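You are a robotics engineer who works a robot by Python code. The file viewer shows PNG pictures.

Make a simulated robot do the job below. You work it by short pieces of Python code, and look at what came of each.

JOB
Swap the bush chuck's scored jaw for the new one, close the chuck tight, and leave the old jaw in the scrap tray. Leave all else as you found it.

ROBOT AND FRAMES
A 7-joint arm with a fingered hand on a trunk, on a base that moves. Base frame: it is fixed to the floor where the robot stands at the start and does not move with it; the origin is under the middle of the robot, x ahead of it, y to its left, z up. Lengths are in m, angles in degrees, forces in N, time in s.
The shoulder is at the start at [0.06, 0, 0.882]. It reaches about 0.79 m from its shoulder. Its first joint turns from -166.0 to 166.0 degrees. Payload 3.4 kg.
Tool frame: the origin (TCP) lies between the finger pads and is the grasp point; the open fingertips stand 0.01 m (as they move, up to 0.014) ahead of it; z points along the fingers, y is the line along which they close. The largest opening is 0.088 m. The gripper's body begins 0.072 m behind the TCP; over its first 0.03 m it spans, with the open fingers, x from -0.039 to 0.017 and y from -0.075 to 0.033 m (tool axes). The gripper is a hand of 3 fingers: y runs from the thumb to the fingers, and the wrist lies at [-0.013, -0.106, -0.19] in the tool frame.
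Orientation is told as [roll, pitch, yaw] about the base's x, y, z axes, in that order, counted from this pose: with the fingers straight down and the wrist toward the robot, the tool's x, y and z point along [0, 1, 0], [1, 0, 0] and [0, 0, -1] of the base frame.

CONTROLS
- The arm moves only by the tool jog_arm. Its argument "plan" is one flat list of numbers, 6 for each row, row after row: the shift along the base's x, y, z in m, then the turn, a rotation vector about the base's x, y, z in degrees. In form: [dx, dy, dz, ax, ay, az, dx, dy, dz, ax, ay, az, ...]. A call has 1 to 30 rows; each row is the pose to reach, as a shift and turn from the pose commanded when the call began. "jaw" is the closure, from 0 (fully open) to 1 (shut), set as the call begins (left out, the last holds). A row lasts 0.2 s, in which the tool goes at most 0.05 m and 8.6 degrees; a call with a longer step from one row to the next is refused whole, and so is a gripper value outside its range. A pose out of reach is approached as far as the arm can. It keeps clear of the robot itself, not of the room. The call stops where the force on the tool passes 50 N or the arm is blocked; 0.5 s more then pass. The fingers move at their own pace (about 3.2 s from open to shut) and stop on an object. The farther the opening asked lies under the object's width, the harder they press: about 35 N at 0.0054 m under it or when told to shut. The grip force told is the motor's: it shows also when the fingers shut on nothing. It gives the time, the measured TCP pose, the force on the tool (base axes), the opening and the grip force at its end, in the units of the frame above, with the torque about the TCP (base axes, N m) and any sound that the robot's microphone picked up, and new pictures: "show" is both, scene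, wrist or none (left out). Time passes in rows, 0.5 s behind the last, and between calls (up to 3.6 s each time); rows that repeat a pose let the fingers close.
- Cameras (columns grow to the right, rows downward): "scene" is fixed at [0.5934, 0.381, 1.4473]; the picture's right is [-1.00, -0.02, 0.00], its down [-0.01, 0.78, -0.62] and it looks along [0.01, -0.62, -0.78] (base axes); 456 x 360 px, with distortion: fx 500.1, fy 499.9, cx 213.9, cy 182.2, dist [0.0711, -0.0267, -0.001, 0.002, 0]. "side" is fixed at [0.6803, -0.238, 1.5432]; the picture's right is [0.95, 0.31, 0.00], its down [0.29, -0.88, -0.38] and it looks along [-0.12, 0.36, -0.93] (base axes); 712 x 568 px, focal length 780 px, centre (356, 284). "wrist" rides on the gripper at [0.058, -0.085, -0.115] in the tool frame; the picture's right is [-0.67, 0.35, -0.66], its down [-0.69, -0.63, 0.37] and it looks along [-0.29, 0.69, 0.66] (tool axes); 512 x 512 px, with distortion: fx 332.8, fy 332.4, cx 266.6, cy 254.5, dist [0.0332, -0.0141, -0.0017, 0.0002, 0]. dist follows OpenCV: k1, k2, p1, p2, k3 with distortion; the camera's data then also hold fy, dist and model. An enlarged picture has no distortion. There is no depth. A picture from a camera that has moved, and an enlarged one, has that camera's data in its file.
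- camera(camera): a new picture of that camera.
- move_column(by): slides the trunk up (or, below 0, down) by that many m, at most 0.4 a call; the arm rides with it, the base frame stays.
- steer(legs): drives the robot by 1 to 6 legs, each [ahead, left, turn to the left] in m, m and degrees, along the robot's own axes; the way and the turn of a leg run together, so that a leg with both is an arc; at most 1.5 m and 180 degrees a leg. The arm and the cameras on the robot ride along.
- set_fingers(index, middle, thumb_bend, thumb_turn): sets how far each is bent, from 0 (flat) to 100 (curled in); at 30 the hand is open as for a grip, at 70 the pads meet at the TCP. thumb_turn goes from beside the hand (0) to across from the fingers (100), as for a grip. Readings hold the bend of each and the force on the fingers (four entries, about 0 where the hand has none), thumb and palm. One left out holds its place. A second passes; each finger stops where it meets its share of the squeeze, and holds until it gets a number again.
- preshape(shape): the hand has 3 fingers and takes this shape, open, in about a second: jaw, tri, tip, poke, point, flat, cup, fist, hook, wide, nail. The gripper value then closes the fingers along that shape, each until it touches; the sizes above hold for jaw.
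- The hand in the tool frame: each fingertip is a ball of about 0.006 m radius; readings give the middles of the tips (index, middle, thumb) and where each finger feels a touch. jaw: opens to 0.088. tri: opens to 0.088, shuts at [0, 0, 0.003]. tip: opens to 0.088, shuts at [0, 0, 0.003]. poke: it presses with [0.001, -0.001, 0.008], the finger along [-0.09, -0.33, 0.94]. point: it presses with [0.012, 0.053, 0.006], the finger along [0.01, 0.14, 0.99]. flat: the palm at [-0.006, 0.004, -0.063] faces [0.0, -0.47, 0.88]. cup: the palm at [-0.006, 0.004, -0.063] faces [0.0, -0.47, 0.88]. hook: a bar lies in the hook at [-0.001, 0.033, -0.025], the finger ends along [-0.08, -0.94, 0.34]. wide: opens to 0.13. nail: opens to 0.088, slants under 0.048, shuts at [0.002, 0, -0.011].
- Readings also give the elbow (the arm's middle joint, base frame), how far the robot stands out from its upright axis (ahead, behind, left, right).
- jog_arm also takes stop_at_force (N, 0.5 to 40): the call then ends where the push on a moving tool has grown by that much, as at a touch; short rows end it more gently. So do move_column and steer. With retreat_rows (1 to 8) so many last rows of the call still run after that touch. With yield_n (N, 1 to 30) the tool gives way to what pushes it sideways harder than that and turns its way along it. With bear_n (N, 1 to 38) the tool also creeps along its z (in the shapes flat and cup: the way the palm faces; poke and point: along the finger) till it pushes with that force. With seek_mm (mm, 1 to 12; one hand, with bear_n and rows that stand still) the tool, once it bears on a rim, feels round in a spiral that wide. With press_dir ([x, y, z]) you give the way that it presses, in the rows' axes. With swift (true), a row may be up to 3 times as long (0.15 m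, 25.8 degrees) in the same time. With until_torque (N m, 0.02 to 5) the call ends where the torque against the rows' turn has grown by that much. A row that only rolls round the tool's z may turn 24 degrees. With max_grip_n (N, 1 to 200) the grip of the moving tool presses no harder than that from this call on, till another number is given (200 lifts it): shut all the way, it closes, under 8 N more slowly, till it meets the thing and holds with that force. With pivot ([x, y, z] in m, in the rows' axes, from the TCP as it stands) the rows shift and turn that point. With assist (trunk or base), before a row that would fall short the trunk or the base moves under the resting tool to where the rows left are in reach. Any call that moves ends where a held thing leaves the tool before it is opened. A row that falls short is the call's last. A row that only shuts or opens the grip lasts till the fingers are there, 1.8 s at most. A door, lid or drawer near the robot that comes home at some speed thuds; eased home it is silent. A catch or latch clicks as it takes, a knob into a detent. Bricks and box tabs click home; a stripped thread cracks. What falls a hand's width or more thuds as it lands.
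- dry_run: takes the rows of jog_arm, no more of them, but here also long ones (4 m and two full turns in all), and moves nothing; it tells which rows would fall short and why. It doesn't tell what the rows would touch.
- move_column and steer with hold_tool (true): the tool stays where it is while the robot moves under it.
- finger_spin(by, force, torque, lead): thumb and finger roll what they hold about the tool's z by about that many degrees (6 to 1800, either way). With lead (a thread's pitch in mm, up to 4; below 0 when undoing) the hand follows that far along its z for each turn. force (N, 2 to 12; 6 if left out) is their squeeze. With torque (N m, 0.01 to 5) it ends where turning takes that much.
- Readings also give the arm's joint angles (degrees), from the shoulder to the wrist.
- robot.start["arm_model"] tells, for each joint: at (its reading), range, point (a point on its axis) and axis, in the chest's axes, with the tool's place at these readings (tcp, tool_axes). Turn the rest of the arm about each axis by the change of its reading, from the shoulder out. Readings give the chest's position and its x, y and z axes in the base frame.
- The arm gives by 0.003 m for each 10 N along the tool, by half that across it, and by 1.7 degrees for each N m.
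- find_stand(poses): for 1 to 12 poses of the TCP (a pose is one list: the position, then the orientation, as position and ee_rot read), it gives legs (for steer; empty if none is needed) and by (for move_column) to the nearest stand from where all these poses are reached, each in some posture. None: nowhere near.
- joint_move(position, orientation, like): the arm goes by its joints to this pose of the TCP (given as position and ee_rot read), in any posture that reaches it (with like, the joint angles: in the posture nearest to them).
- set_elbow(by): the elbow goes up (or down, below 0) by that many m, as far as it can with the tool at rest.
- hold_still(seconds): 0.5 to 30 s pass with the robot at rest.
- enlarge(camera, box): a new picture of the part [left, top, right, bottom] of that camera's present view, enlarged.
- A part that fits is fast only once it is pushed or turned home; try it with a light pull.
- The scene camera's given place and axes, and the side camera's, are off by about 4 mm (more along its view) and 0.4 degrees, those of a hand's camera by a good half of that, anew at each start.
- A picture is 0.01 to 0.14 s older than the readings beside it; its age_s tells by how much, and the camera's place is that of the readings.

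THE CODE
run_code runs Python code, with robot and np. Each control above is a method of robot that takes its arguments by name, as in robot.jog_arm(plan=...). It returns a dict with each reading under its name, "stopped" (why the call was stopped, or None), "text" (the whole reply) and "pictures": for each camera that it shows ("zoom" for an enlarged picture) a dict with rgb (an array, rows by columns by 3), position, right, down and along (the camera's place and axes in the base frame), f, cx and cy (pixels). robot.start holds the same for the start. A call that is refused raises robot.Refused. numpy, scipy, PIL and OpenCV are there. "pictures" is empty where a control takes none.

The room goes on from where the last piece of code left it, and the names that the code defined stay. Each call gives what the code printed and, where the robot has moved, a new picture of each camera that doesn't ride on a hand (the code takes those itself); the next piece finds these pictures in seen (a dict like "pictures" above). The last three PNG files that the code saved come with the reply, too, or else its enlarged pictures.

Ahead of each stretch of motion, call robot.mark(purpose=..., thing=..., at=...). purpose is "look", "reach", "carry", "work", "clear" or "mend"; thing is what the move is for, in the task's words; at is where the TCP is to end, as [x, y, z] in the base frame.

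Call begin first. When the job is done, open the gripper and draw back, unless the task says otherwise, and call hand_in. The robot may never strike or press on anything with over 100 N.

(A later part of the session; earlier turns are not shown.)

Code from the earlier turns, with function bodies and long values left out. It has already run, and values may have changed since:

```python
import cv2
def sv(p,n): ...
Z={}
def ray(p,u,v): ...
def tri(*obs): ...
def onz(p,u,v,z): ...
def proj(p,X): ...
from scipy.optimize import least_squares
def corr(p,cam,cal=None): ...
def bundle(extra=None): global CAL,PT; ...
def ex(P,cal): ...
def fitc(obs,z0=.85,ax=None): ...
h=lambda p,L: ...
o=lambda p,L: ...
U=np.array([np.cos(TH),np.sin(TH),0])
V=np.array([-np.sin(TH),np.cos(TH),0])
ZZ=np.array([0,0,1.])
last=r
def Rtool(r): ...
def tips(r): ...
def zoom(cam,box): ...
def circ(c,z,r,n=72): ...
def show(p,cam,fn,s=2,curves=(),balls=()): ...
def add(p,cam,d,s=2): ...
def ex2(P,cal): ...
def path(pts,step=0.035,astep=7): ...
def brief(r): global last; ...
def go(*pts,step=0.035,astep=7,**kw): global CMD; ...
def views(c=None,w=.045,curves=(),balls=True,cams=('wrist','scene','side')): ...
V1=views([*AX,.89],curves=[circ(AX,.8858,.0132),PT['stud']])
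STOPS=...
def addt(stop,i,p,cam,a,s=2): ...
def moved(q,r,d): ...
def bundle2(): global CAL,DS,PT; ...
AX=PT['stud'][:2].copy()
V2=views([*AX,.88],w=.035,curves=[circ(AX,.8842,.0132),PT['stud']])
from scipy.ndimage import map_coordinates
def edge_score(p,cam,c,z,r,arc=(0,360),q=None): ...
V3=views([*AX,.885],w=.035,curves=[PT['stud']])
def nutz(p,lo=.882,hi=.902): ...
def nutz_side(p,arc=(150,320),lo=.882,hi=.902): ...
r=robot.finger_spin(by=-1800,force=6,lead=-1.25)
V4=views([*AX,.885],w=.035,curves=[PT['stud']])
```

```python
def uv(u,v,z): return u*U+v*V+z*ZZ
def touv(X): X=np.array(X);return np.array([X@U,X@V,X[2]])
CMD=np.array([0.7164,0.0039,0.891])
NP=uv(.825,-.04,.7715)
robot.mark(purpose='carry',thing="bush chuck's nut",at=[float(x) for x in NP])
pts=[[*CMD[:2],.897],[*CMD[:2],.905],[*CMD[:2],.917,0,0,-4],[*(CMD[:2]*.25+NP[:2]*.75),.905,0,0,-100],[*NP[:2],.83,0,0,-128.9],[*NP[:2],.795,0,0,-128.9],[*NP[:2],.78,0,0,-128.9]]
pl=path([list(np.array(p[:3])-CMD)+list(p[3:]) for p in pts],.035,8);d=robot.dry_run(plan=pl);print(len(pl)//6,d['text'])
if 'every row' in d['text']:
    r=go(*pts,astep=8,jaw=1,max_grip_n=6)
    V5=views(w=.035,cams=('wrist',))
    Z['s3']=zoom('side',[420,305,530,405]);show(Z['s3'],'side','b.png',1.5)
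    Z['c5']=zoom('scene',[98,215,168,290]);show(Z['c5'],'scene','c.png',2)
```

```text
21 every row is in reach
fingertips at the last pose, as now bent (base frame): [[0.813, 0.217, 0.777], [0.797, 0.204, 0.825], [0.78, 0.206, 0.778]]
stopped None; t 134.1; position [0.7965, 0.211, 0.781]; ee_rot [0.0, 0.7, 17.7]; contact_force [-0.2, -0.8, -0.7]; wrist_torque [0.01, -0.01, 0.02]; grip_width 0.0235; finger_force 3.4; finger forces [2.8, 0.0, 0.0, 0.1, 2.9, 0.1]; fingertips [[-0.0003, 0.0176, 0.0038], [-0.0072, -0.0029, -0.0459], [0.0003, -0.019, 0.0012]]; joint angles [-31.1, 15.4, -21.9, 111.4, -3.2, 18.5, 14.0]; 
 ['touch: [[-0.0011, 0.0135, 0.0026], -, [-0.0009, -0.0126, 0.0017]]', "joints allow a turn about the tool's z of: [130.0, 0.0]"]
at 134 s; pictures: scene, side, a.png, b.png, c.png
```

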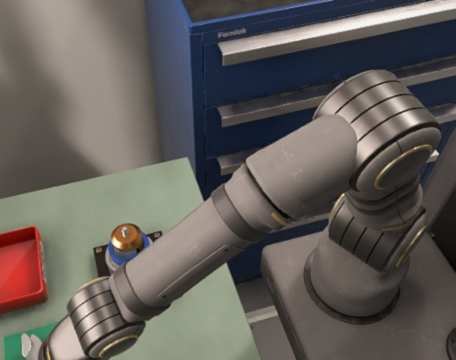

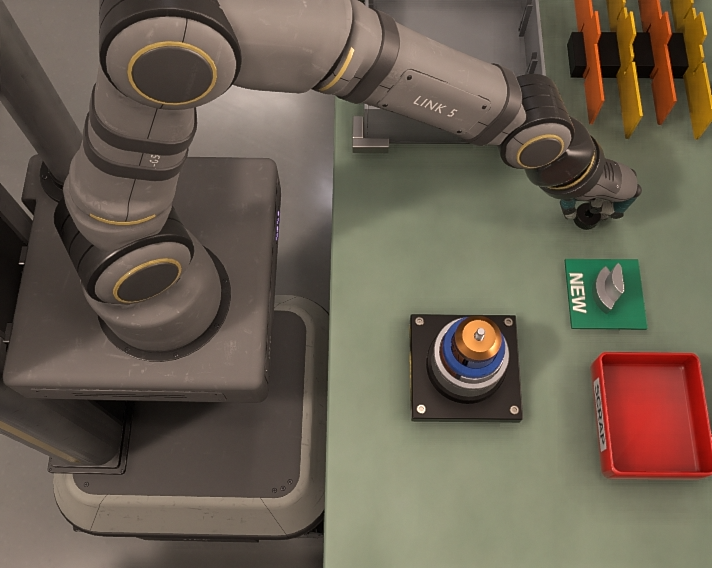

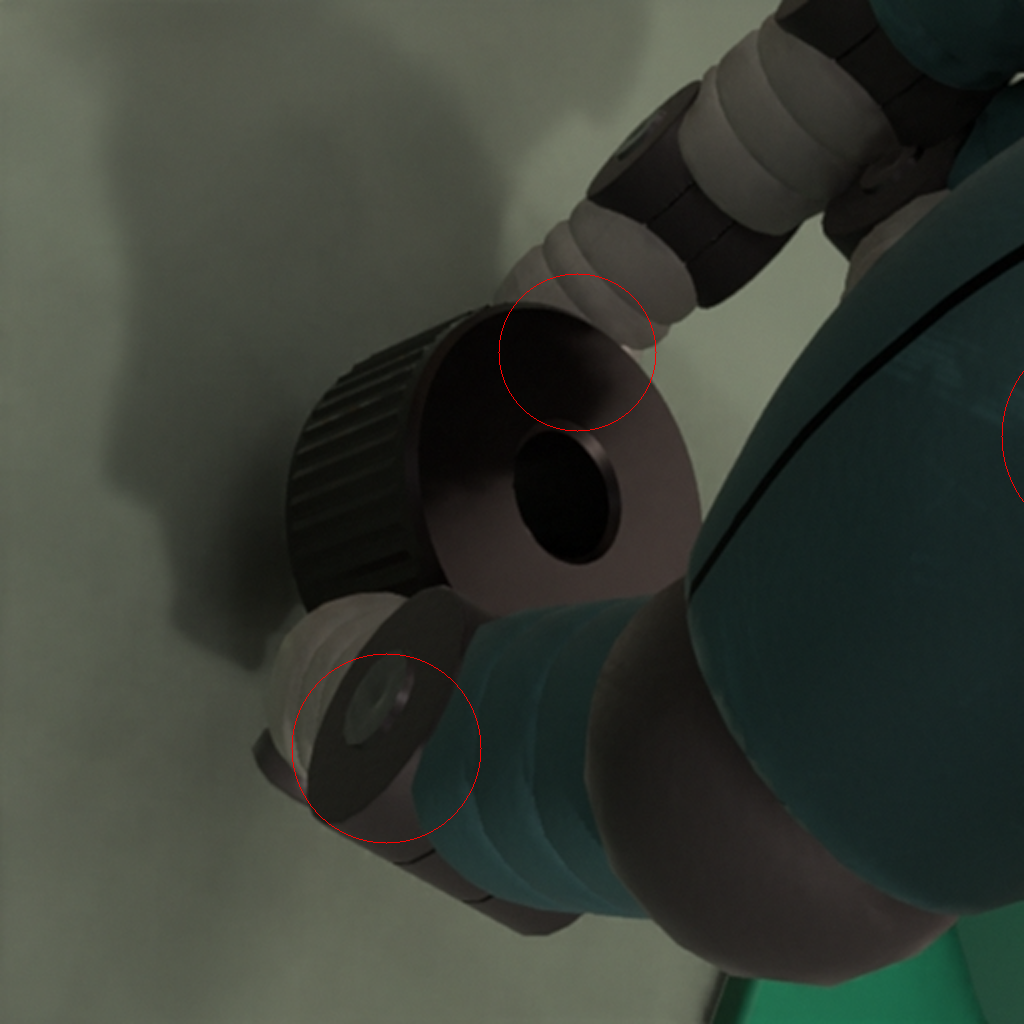

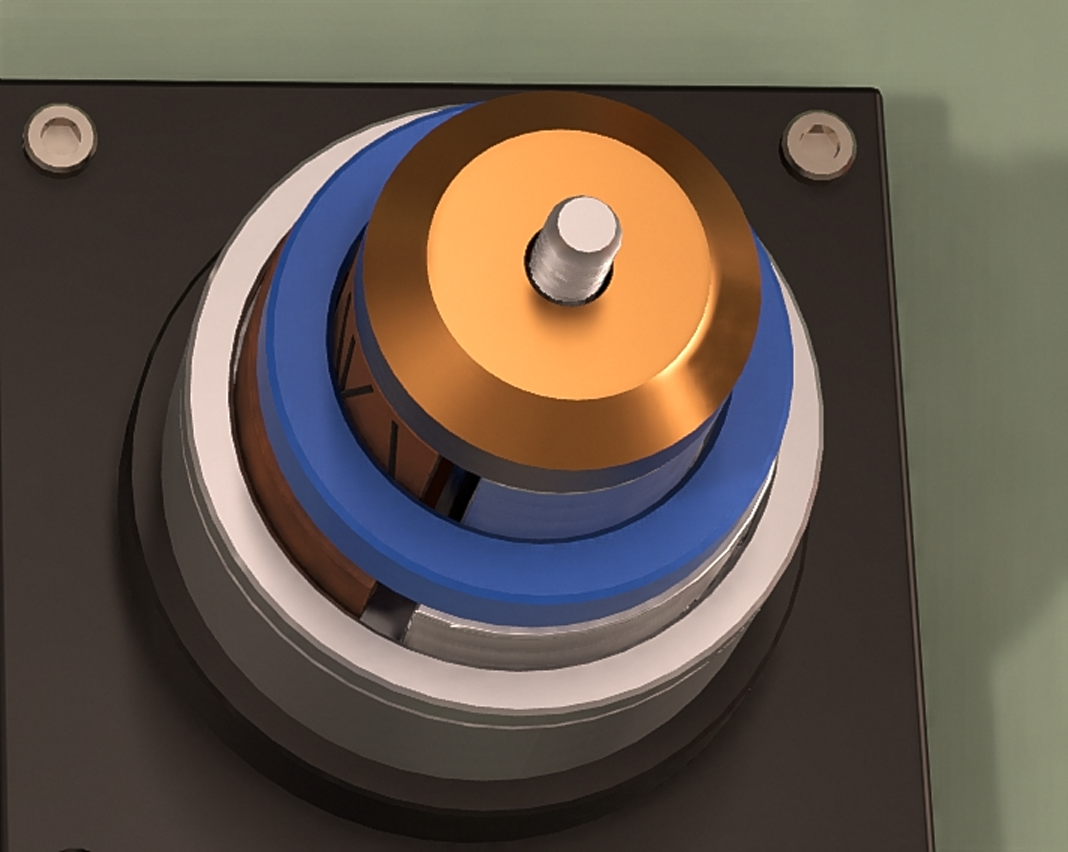

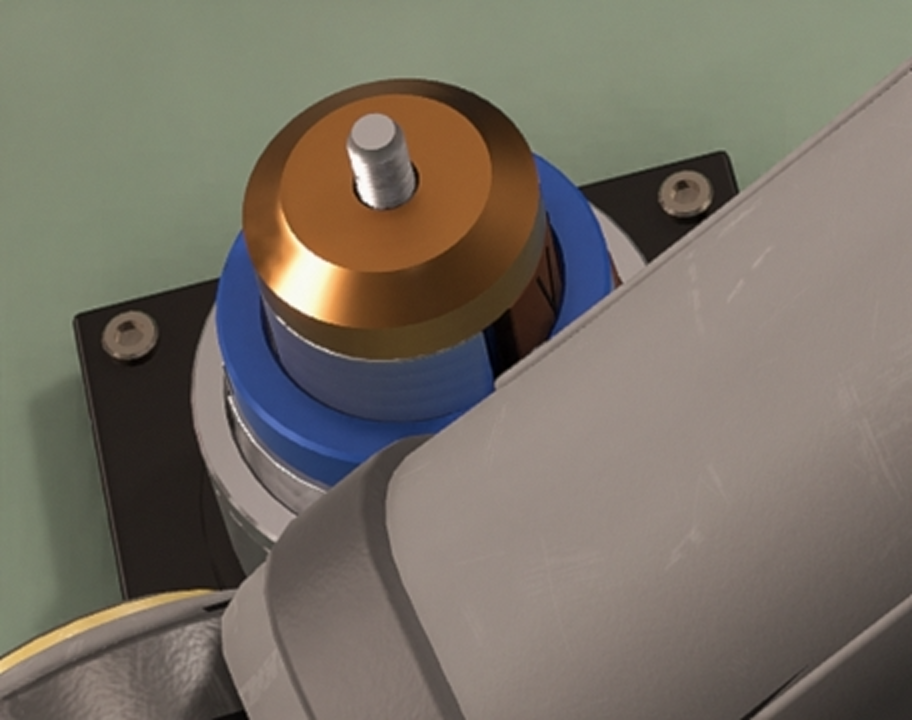

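```python
r=go([*NP[:2],.7695],step=.002,stop_at_force=2)
V6=views(w=.035,cams=('wrist','side'))
```

```text
stopped None; t 135.9; position [0.7968, 0.2115, 0.7693]; ee_rot [0.0, 0.7, 17.7]; contact_force [1.1, -0.3, 0.1]; wrist_torque [0.02, -0.04, 0.0]; grip_width 0.0237; finger_force 2.5; finger forces [2.8, 0.0, 0.0, 0.1, 2.8, 0.0]; fingertips [[-0.0003, 0.0176, 0.0038], [-0.0072, -0.0029, -0.0459], [0.0003, -0.019, 0.0012]]; joint angles [-30.7, 16.5, -21.6, 112.1, -2.8, 16.6, 14.0]; 
 ['touch: [[-0.0012, 0.0132, 0.0037], -, [-0.001, -0.0133, 0.0016]]', "joints allow a turn about the tool's z of: [130.0, 0.0]"]
at 136 s; pictures: scene, side, a.png, b.png
```

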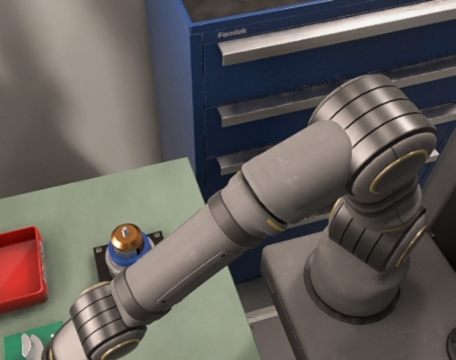

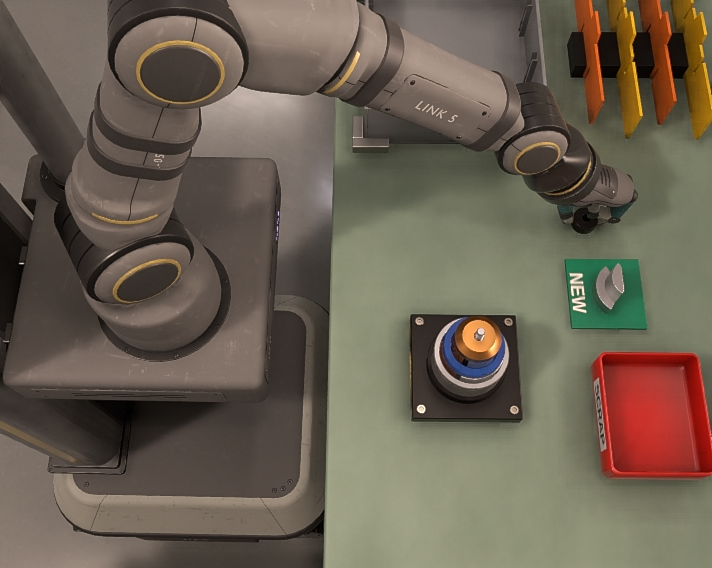

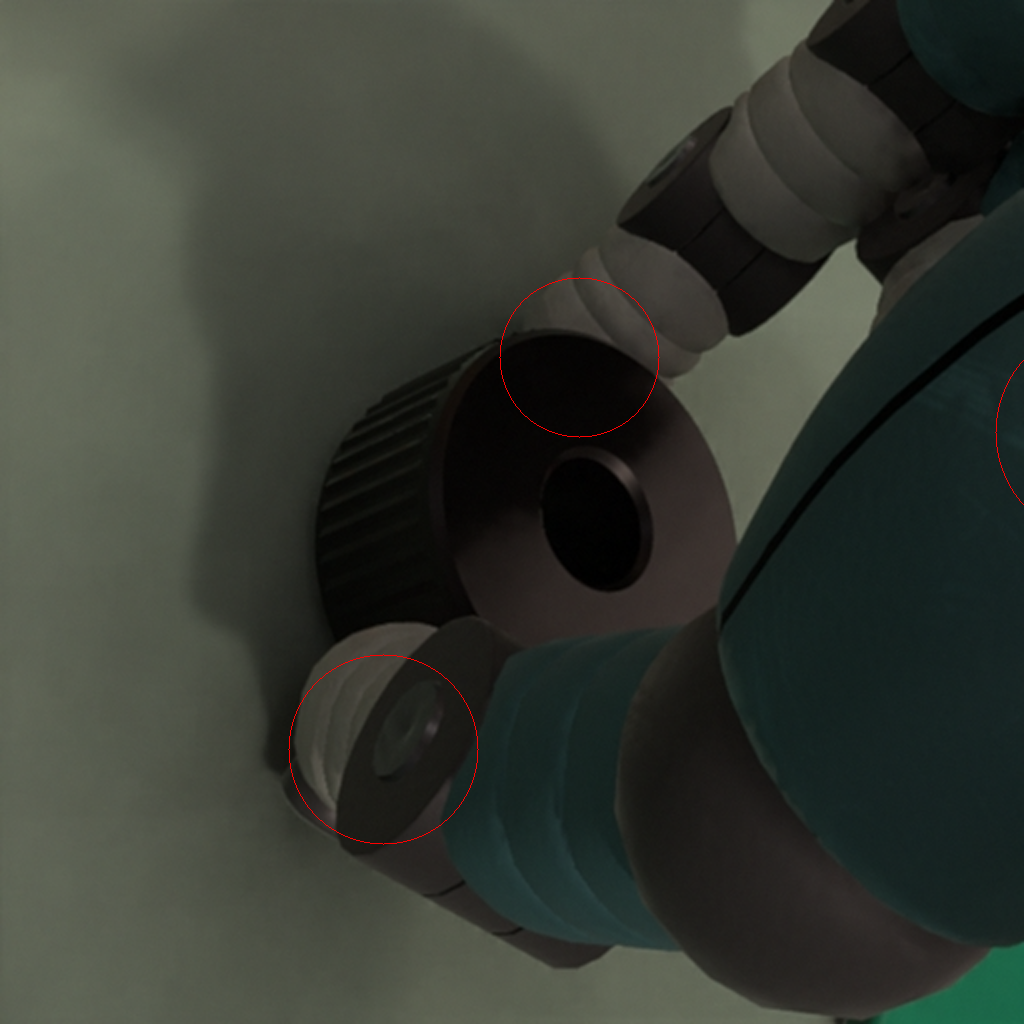

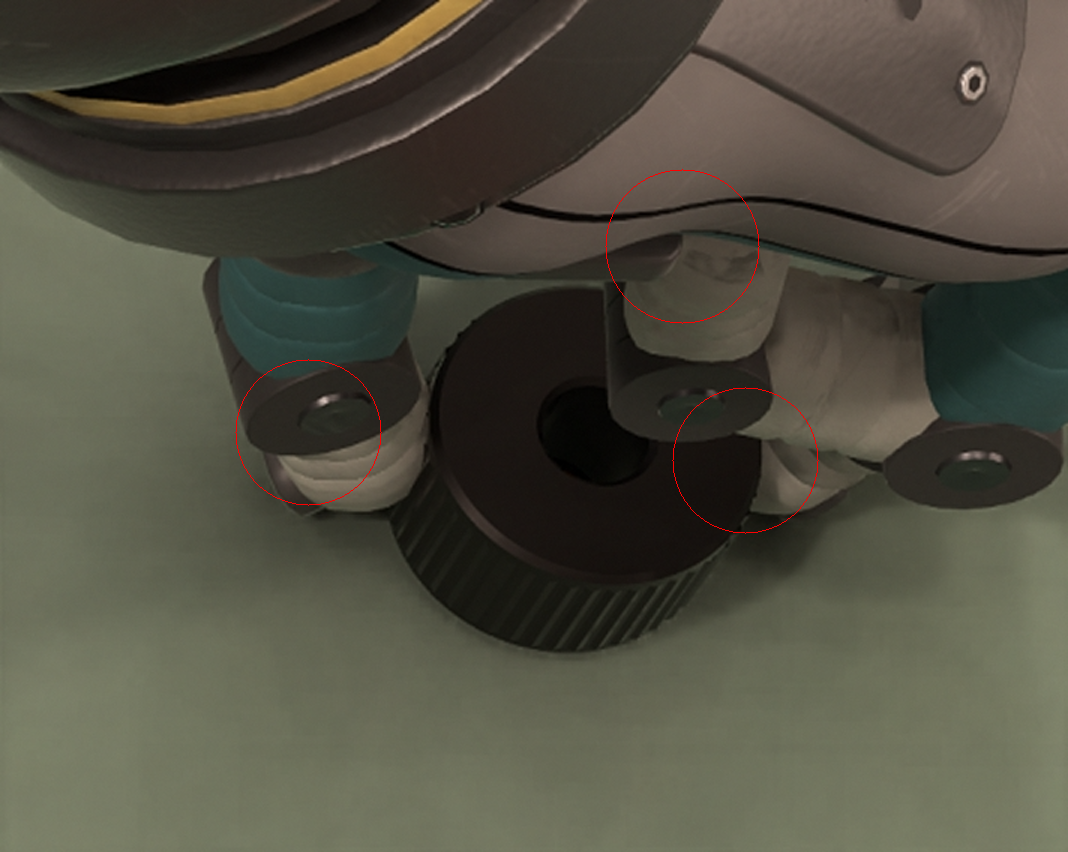

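```python
r=go([*NP[:2],.767],step=.001,stop_at_force=2)
```

```text
stopped stopped in row 3: the force on the tool changed by as much as was asked; the commanded pose now lies on the row's line, as far along as the tool got; t 137.2; position [0.7972, 0.2128, 0.7699]; ee_rot [0.0, 0.6, 17.7]; contact_force [0.1, -0.2, 1.9]; wrist_torque [0.04, -0.03, -0.02]; grip_width 0.0242; finger_force 3.3; finger forces [4.2, 0.0, 0.1, 0.0, 2.9, 0.1]; fingertips [[-0.0003, 0.0176, 0.0038], [-0.0074, -0.003, -0.0454], [0.0008, -0.0177, 0.0023]]; joint angles [-30.9, 16.7, -21.7, 112.0, -2.9, 16.6, 14.2]; 
 ['touch: [[-0.0004, 0.0151, 0.0046], -, [-0.0001, -0.013, 0.0024]]', "joints allow a turn about the tool's z of: [130.0, 0.0]", "stopped in row 3: the force on the tool changed by as much as was asked; the commanded pose now lies on the row's line, as far along as the tool got"]
at 137 s; pictures: scene, side
```

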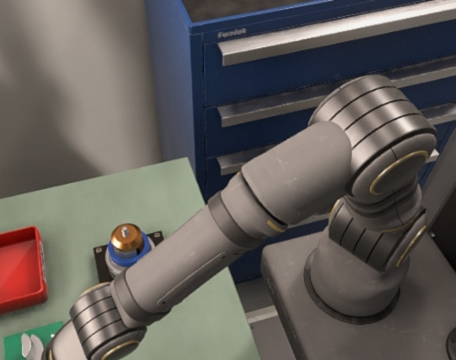

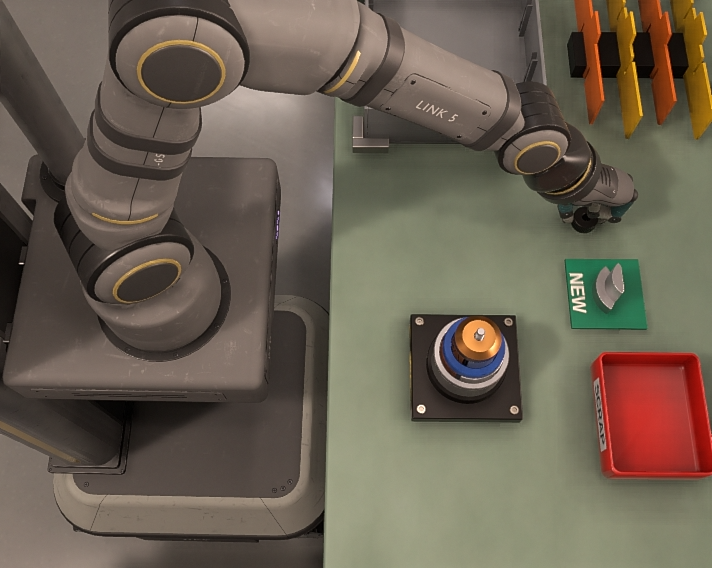

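```python
CMD=np.array([*NP[:2],.7692])
robot.mark(purpose='clear',thing="bush chuck's nut",at=[*map(float,NP[:2]),.80])
r=go(CMD.copy(),CMD+[0,0,.001],CMD+[0,0,.002],jaw=0.5)
robot.mark(purpose='reach',thing="bush chuck's cap",at=[*map(float,AX),.864])
r=go([*NP[:2],.80],[*(NP[:2]*.8+AX*.2),.87],[*(NP[:2]*.3+AX*.7),.91],[*(AX+V[:2]*.001),.905])
r=robot.preshape(shape='jaw');brief(r)
V7=views([*AX,.885],w=.065,curves=[PT['stud'],circ(AX,.8635,.021),circ(AX,.8565,.021)]);L7=last
Z['s4']=zoom('side',[535,175,645,275])
```

```text
stopped None; t 139.2; position [0.798, 0.2113, 0.7706]; ee_rot [0.0, 0.7, 17.7]; contact_force [-0.6, -0.6, -0.1]; wrist_torque [0.01, 0.01, -0.01]; grip_width 0.0451; finger_force 0.0; finger forces [0.1, 0.1, 0.1, 0.0, 0.0, 0.0]; fingertips [[0.0001, 0.0288, 0.0028], [-0.0065, -0.003, -0.0404], [-0.0002, -0.0288, 0.0022]]; joint angles [-30.7, 16.7, -21.5, 111.7, -2.8, 16.9, 14.0]; 
 ["joints allow a turn about the tool's z of: [130.0, 0.0]"]
stopped None; t 141.8; position [0.7141, 0.0089, 0.9055]; ee_rot [0.0, 0.6, 17.7]; contact_force [0.0, -0.7, -0.1]; wrist_torque [0.0, 0.04, 0.01]; grip_width 0.0448; finger_force 0.0; finger forces [0.1, 0.1, 0.0, 0.0, 0.1, 0.0]; fingertips [[-0.0003, 0.0282, 0.0031], [-0.0065, -0.003, -0.0404], [-0.0002, -0.0288, 0.0022]]; joint angles [-21.0, -28.3, -33.9, 125.8, -9.5, 42.5, -10.0]; 
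 ["joints allow a turn about the tool's z of: [160.0, -140.0]"]
stopped None; t 142.7; position [0.7141, 0.0088, 0.9055]; ee_rot [0.0, 0.6, 17.7]; contact_force [-0.2, -0.2, 0.2]; wrist_torque [-0.01, -0.01, -0.02]; grip_width 0.0791; finger_force 0.0; finger forces [0.0, 0.0, 0.0, 0.0, 0.0, 0.0]; fingertips [[0.005, 0.0507, 0.0024], [-0.0095, 0.0438, 0.0037], [-0.0002, -0.0492, 0.0025]]; joint angles [-20.9, -28.2, -33.8, 125.7, -9.5, 42.6, -10.0]; 
 []
at 143 s; pictures: scene, side, a.png, b.png, c.png
```

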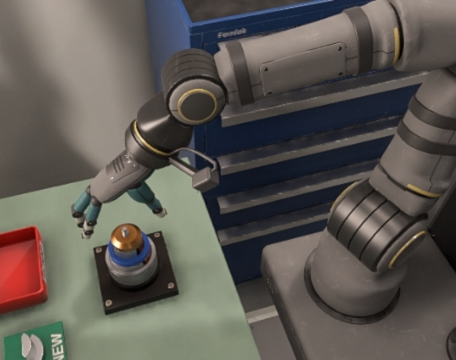

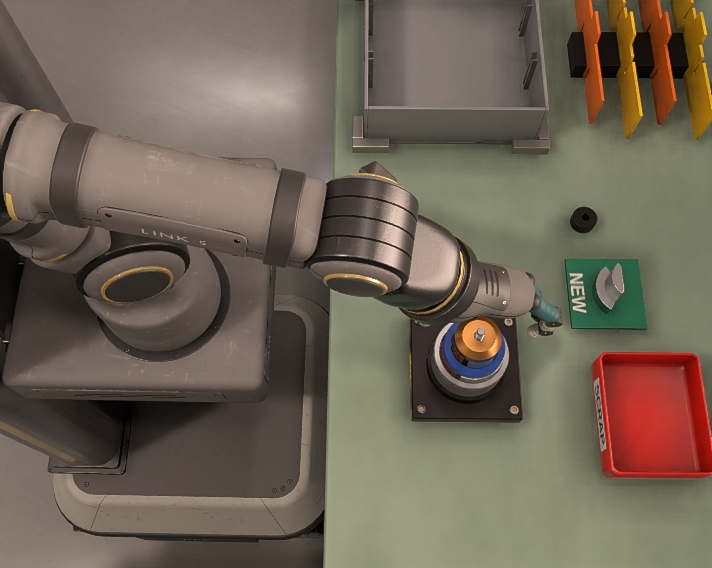

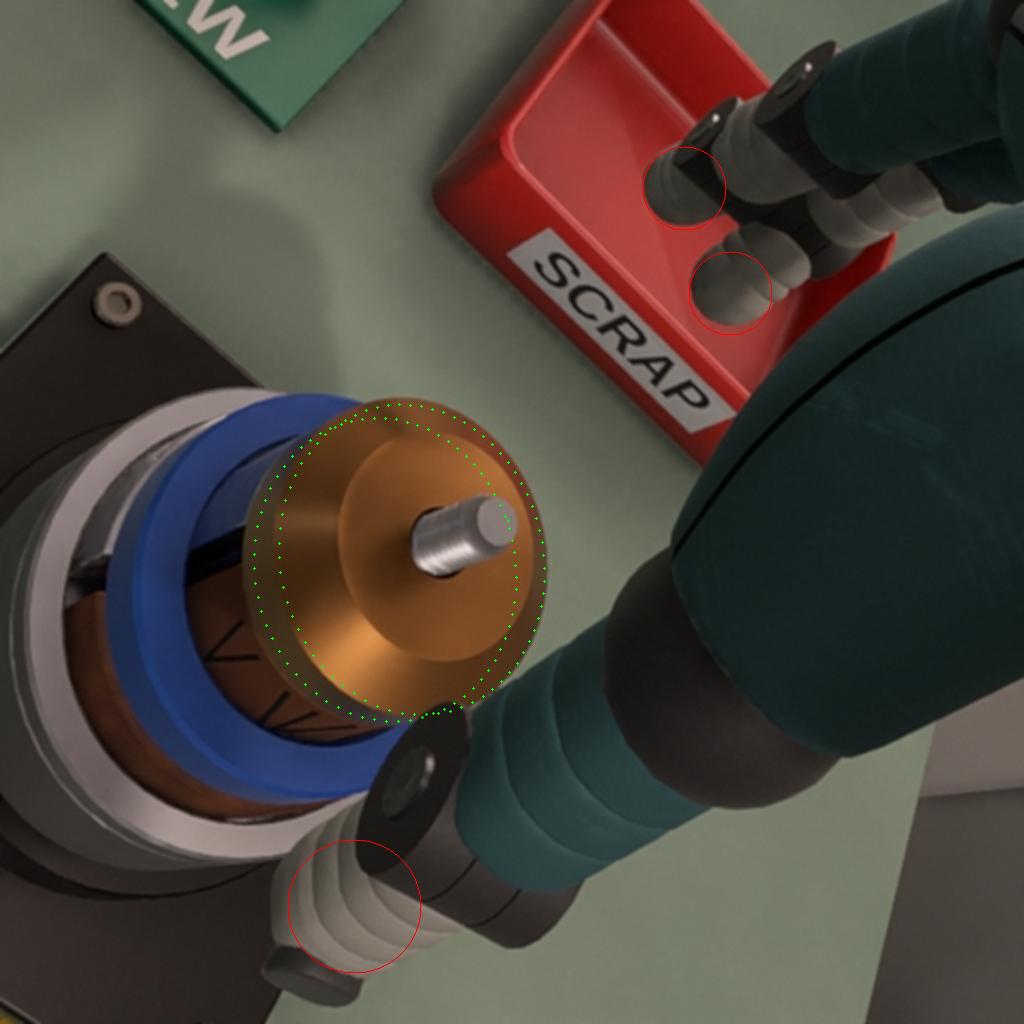

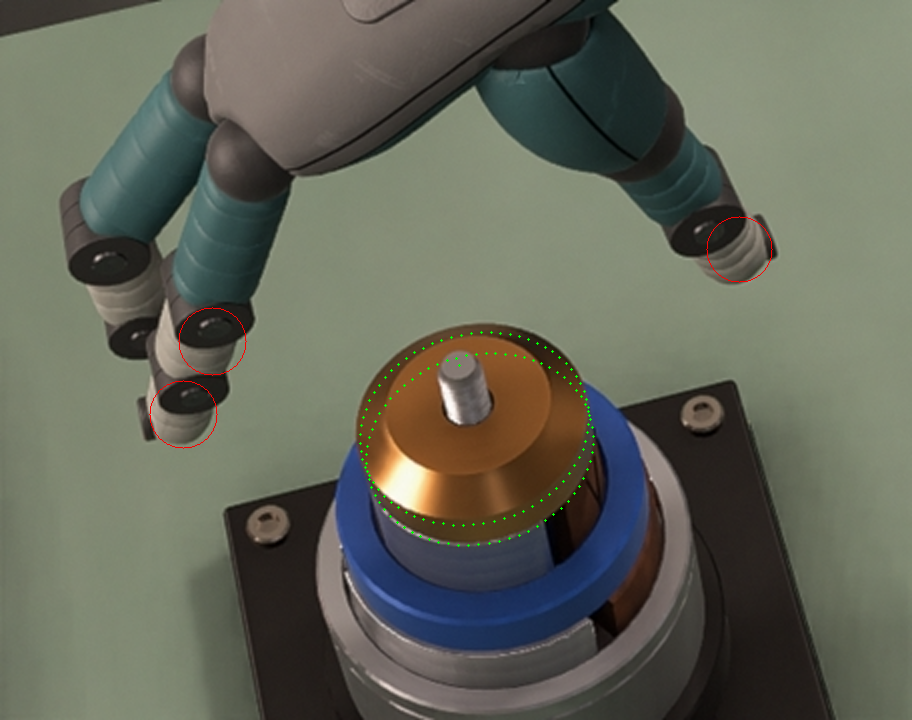

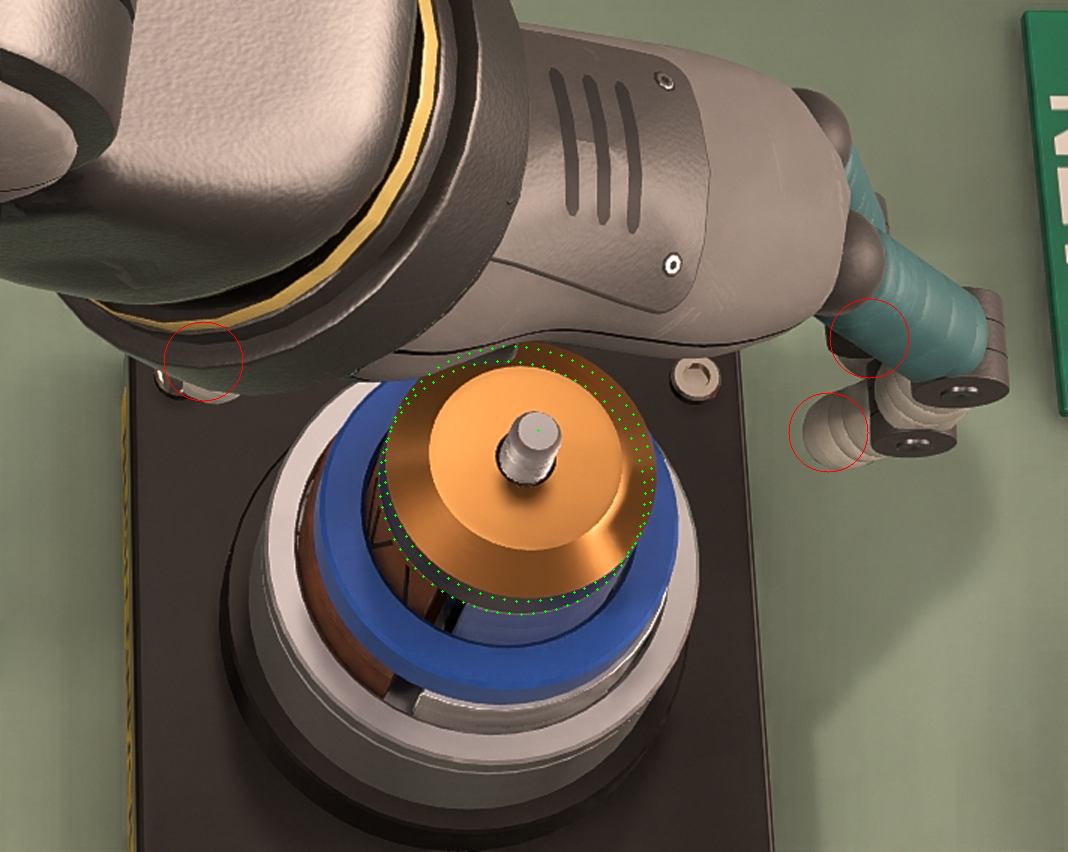

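```python
STOPS[3]=L7;V7['wrist']['stop']=3
add(V7['wrist'],'wrist',{'stud':(495,521),'sTR':(117,303),'cTR':(105,253),'gBL':(280,128)})
addt(3,0,V7['wrist'],'wrist',(684,186));addt(3,0,V7['scene'],'scene',(182,413));addt(3,2,V7['scene'],'scene',(735,249))
bundle2();AX=PT['stud'][:2].copy();print(PT['stud'])
S3=corr(Z['s3'],'side');C5=corr(Z['c5'],'scene');W7=moved(corr(V7['wrist'],'wrist'),L7,DS[3])
sc=lambda p,L,s:[(p,(u+.5)/s-.5,(v+.5)/s-.5) for u,v in L]
print('cap edge top',fitc(sc(S3,[(364,275),(560,471),(761,285),(550,91)],1.5)+sc(C5,[(243,215),(390,328),(540,200),(400,79)],2)+sc(W7,[(274,540),(400,398),(547,570)],2),.864))
print('cap top',fitc(sc(S3,[(428,260),(570,400),(711,270),(565,129)],1.5)+sc(C5,[(280,188),(385,271),(491,180),(395,95)],2)+sc(W7,[(339,535),(440,660),(533,555)],2),.87))
print('cap bot',fitc(sc(S3,[(555,492),(450,460)],1.5)+sc(C5,[(390,360),(480,331)],2)+sc(W7,[(244,560),(290,680)],2),.857))
Hh=touv(PT['stud']);print(Hh)
```

```text
cost 53.75237777662181 198
{'side': array([ 0.002 ,  0.0015,  0.0012, -0.001 , -0.0005, -0.0019]), 'scene': array([ 0.0013, -0.003 , -0.0031,  0.0026,  0.0015,  0.0028]), 'wrist': array([0.0017, 0.0007, 0.0009, 0.0015, 0.0006, 0.0001])}
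0 [ 0.2825 -0.2391  1.0087] [-0.002   0.001  -0.0005] [ 0.1146 -0.0518  0.1163]
1 [ 0.665  -0.1713  1.0095] [ 0.0001 -0.0007  0.    ] [-0.0352  0.1756  0.127 ]
2 [0.7182 0.0072 0.905 ] [0.001  0.0005 0.    ] [ 0.0924 -0.0922  0.0341]
3 [0.7148 0.0086 0.9056] [ 0.0007 -0.0002  0.0001] [-0.1517  0.0016 -0.0882]
[0.7184 0.0062 0.8838]
cap edge top (array([0.8655, 0.0213]), array([-0.3,  0. ,  0. , -0. , -0. , -0.2,  0.1,  0.1,  0.3, -0.1, -0.1]))
cap top (array([0.8706, 0.0151]), array([-0.2,  0. ,  0.1,  0.1,  0.2, -0.2, -0.2,  0.1,  0.3,  0.1, -0.2]))
cap bot (array([0.8569, 0.0212]), array([-0.1, -0.2, -0.1, -0.2,  0.3,  0.3]))
[ 0.6867 -0.2113  0.8838]
at 143 s; pictures: none, as the robot has not moved
```

```python
CMD=np.array([0.7148,0.0086,0.9056])
G=AX+V[:2]*.001
r=go([*G,.885,*(-.6*V)],[*G,.8645,*(-.6*V)],step=.012,jaw=0.35)
robot.mark(purpose='reach',thing="bush chuck's cap",at=[*map(float,G),.8645])
V8=views([*AX,.865],w=.05,curves=[PT['stud'],circ(AX,.8655,.0213),circ(AX,.8569,.0213)]);L8=last
```

```text
stopped None; t 144.3; position [0.718, 0.0069, 0.8633]; ee_rot [-0.2, 0.1, 17.7]; contact_force [-0.4, -0.6, 0.3]; wrist_torque [0.02, 0.01, 0.04]; grip_width 0.0584; finger_force 0.0; finger forces [0.0, 0.1, 0.0, 0.0, 0.0, 0.0]; fingertips [[0.0055, 0.0339, 0.0029], [-0.0085, 0.0341, 0.0031], [0.0, -0.0357, 0.0034]]; joint angles [-22.0, -25.8, -37.7, 131.6, -8.5, 33.6, -12.7]; 
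 ["joints allow a turn about the tool's z of: [180.0, -180.0]"]
at 144 s; pictures: scene, side, a.png, b.png, c.png
```

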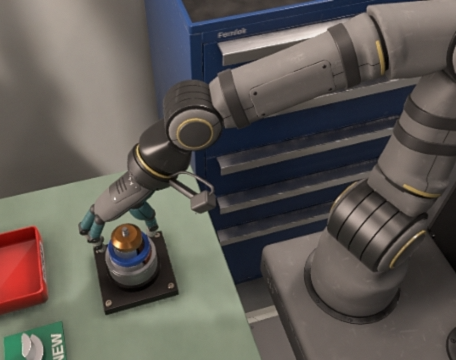

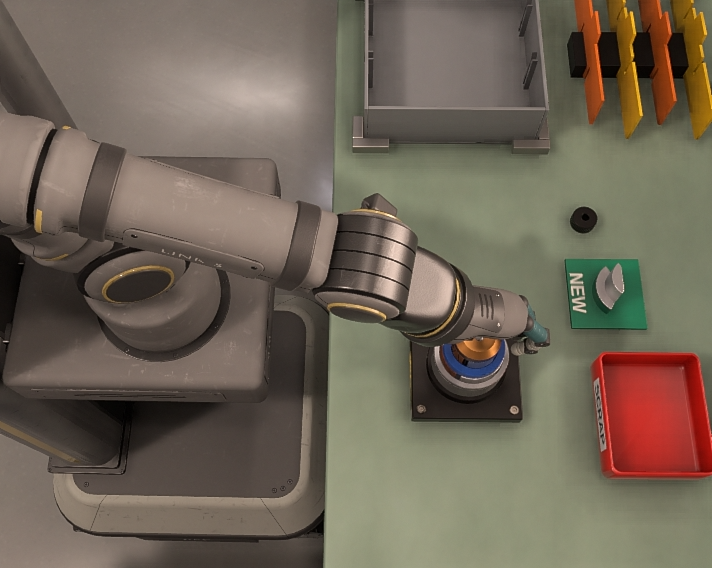

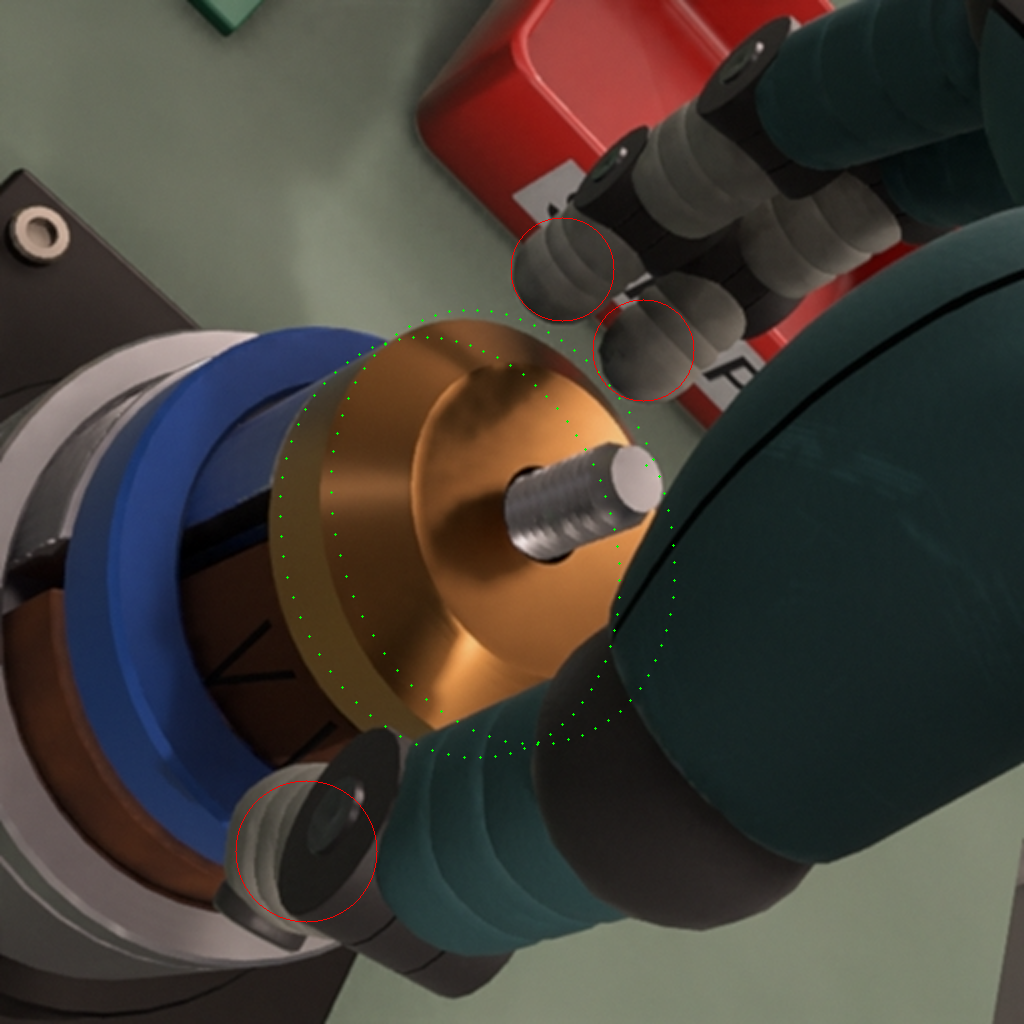

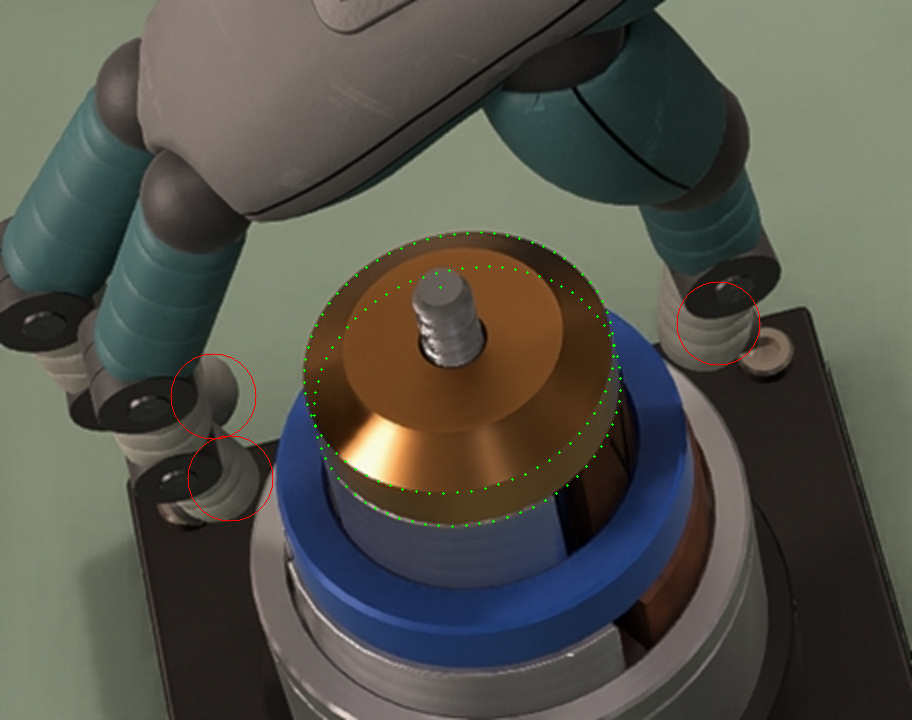

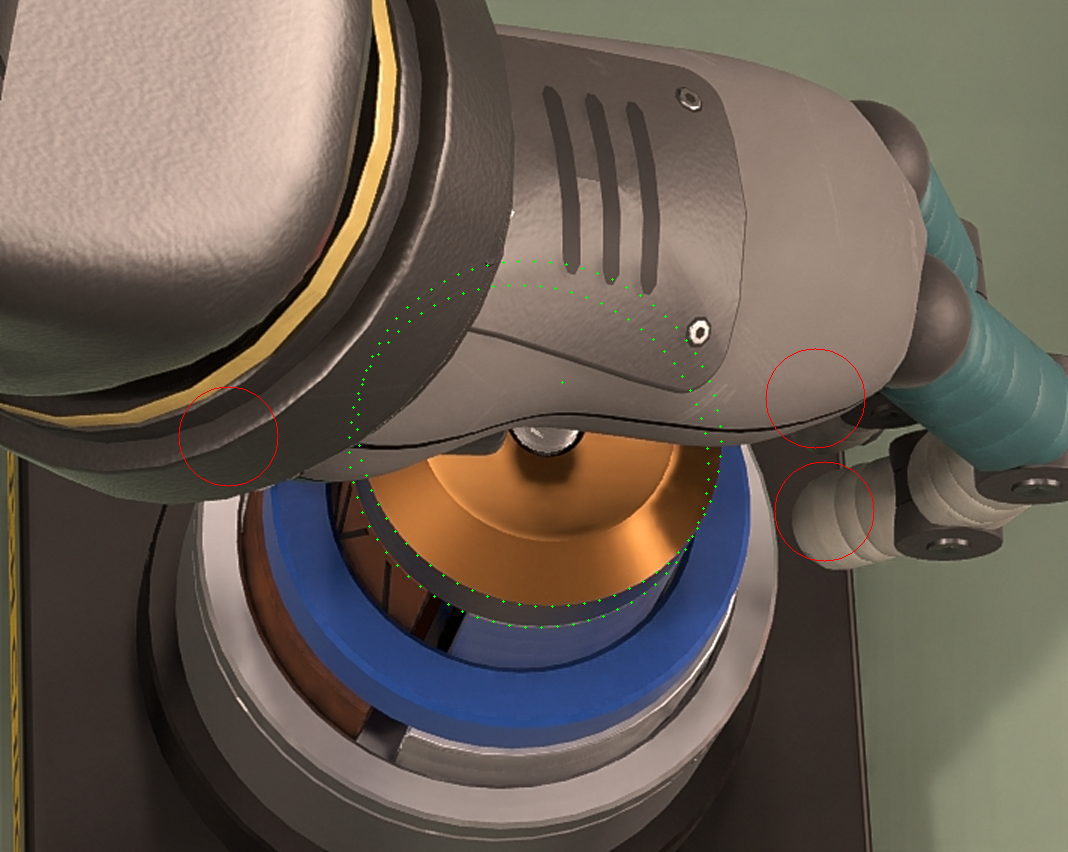

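```python
def loc(p,r,d,s=2):
    q0=corr(p,'wrist')
    def f(x):
        q=moved(q0,r,x);res=[]
        for k,a in d.items():
            X=PT[k];res+=list((proj(q,X)[0]-((np.array(a)+.5)/s-.5))/q['f']*np.linalg.norm(X-q['position'])/.0002)
        return res+list(x[:3]/.0015)+list(x[3:]/np.radians(.12))
    x=least_squares(f,np.zeros(6),x_scale=.001).x
    P=np.array(r['position'])+x[:3];print('true TCP',P,'uv rel axis',touv(P-[*AX,0]),'d',x[:3],np.degrees(x[3:]));return P,moved(q0,r,x)
CMD,_=loc(V8['wrist'],L8,{'stud':(637,479),'sTR':(39,234),'cTR':(22,169),'gBL':(229,33)})
r=go([*G,.8643],jaw=1,max_grip_n=10)
if r['finger_force']<2: r=robot.hold_still(seconds=1);brief(r)
```

```text
true TCP [0.719  0.0073 0.8642] uv rel axis [0.0009 0.0009 0.8642] d [0.001  0.0004 0.0009] [-0.0424 -0.1058 -0.0451]
stopped None; t 146.2; position [0.7188, 0.0054, 0.8648]; ee_rot [-0.2, 0.1, 17.7]; contact_force [-0.2, 0.7, -0.6]; wrist_torque [0.04, -0.01, 0.0]; grip_width 0.0339; finger_force 8.1; finger forces [5.4, 2.6, 0.0, 0.0, 7.4, 0.1]; fingertips [[0.005, 0.022, 0.004], [-0.0096, 0.0205, 0.0025], [0.0006, -0.0276, 0.0023]]; joint angles [-22.0, -25.8, -37.8, 131.5, -8.4, 33.7, -12.9]; 
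 ['touch: [[0.0034, 0.0176, 0.0039], [-0.0088, 0.0168, 0.0031], [0.0003, -0.0232, 0.0031]]', "joints allow a turn about the tool's z of: [180.0, -180.0]"]
at 146 s; pictures: scene, side
```

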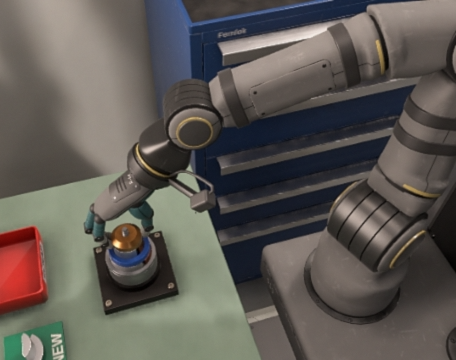

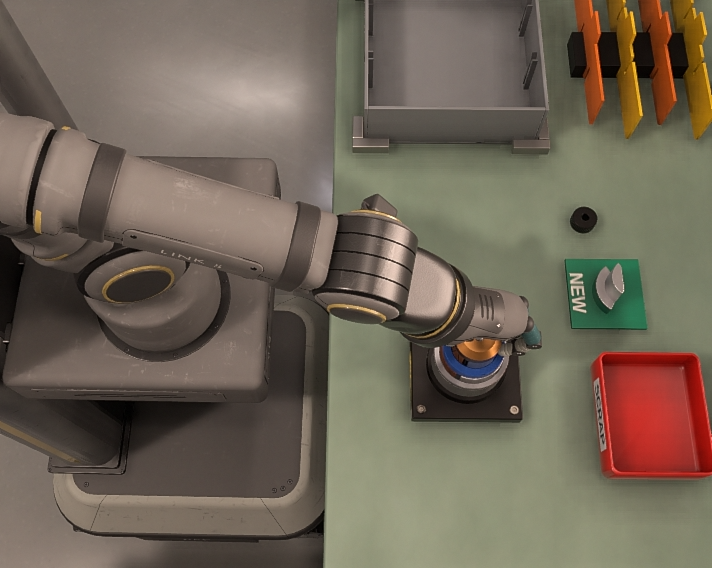

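```python
CP=uv(.735,-.112,.77)
robot.mark(purpose='carry',thing="bush chuck's cap",at=[float(x) for x in CP])
Vcap0=views([*AX,.865],w=.05,cams=('wrist',));Lcap0=last
r=go([*G,.905],step=.008,stop_at_force=6)
V9=views([*AX,.875],w=.055,curves=[PT['stud']],balls=False);L9=last
```

```text
stopped None; t 148.4; position [0.7205, 0.0058, 0.9059]; ee_rot [-0.2, 0.1, 17.7]; contact_force [0.0, 0.1, -1.4]; wrist_torque [-0.02, -0.01, 0.0]; grip_width 0.033; finger_force 10.1; finger forces [6.2, 3.2, 0.0, 0.0, 9.5, 0.0]; fingertips [[0.005, 0.022, 0.004], [-0.0101, 0.0207, 0.0025], [0.0006, -0.0276, 0.0023]]; joint angles [-23.1, -27.8, -36.2, 125.1, -10.3, 41.8, -10.0]; 
 ['touch: [[0.0035, 0.0178, 0.0038], [-0.0091, 0.0167, 0.0034], [-0.0003, -0.0231, 0.0028]]', "joints allow a turn about the tool's z of: [170.0, -140.0]"]
at 148 s; pictures: scene, side, a.png, b.png, c.png
```

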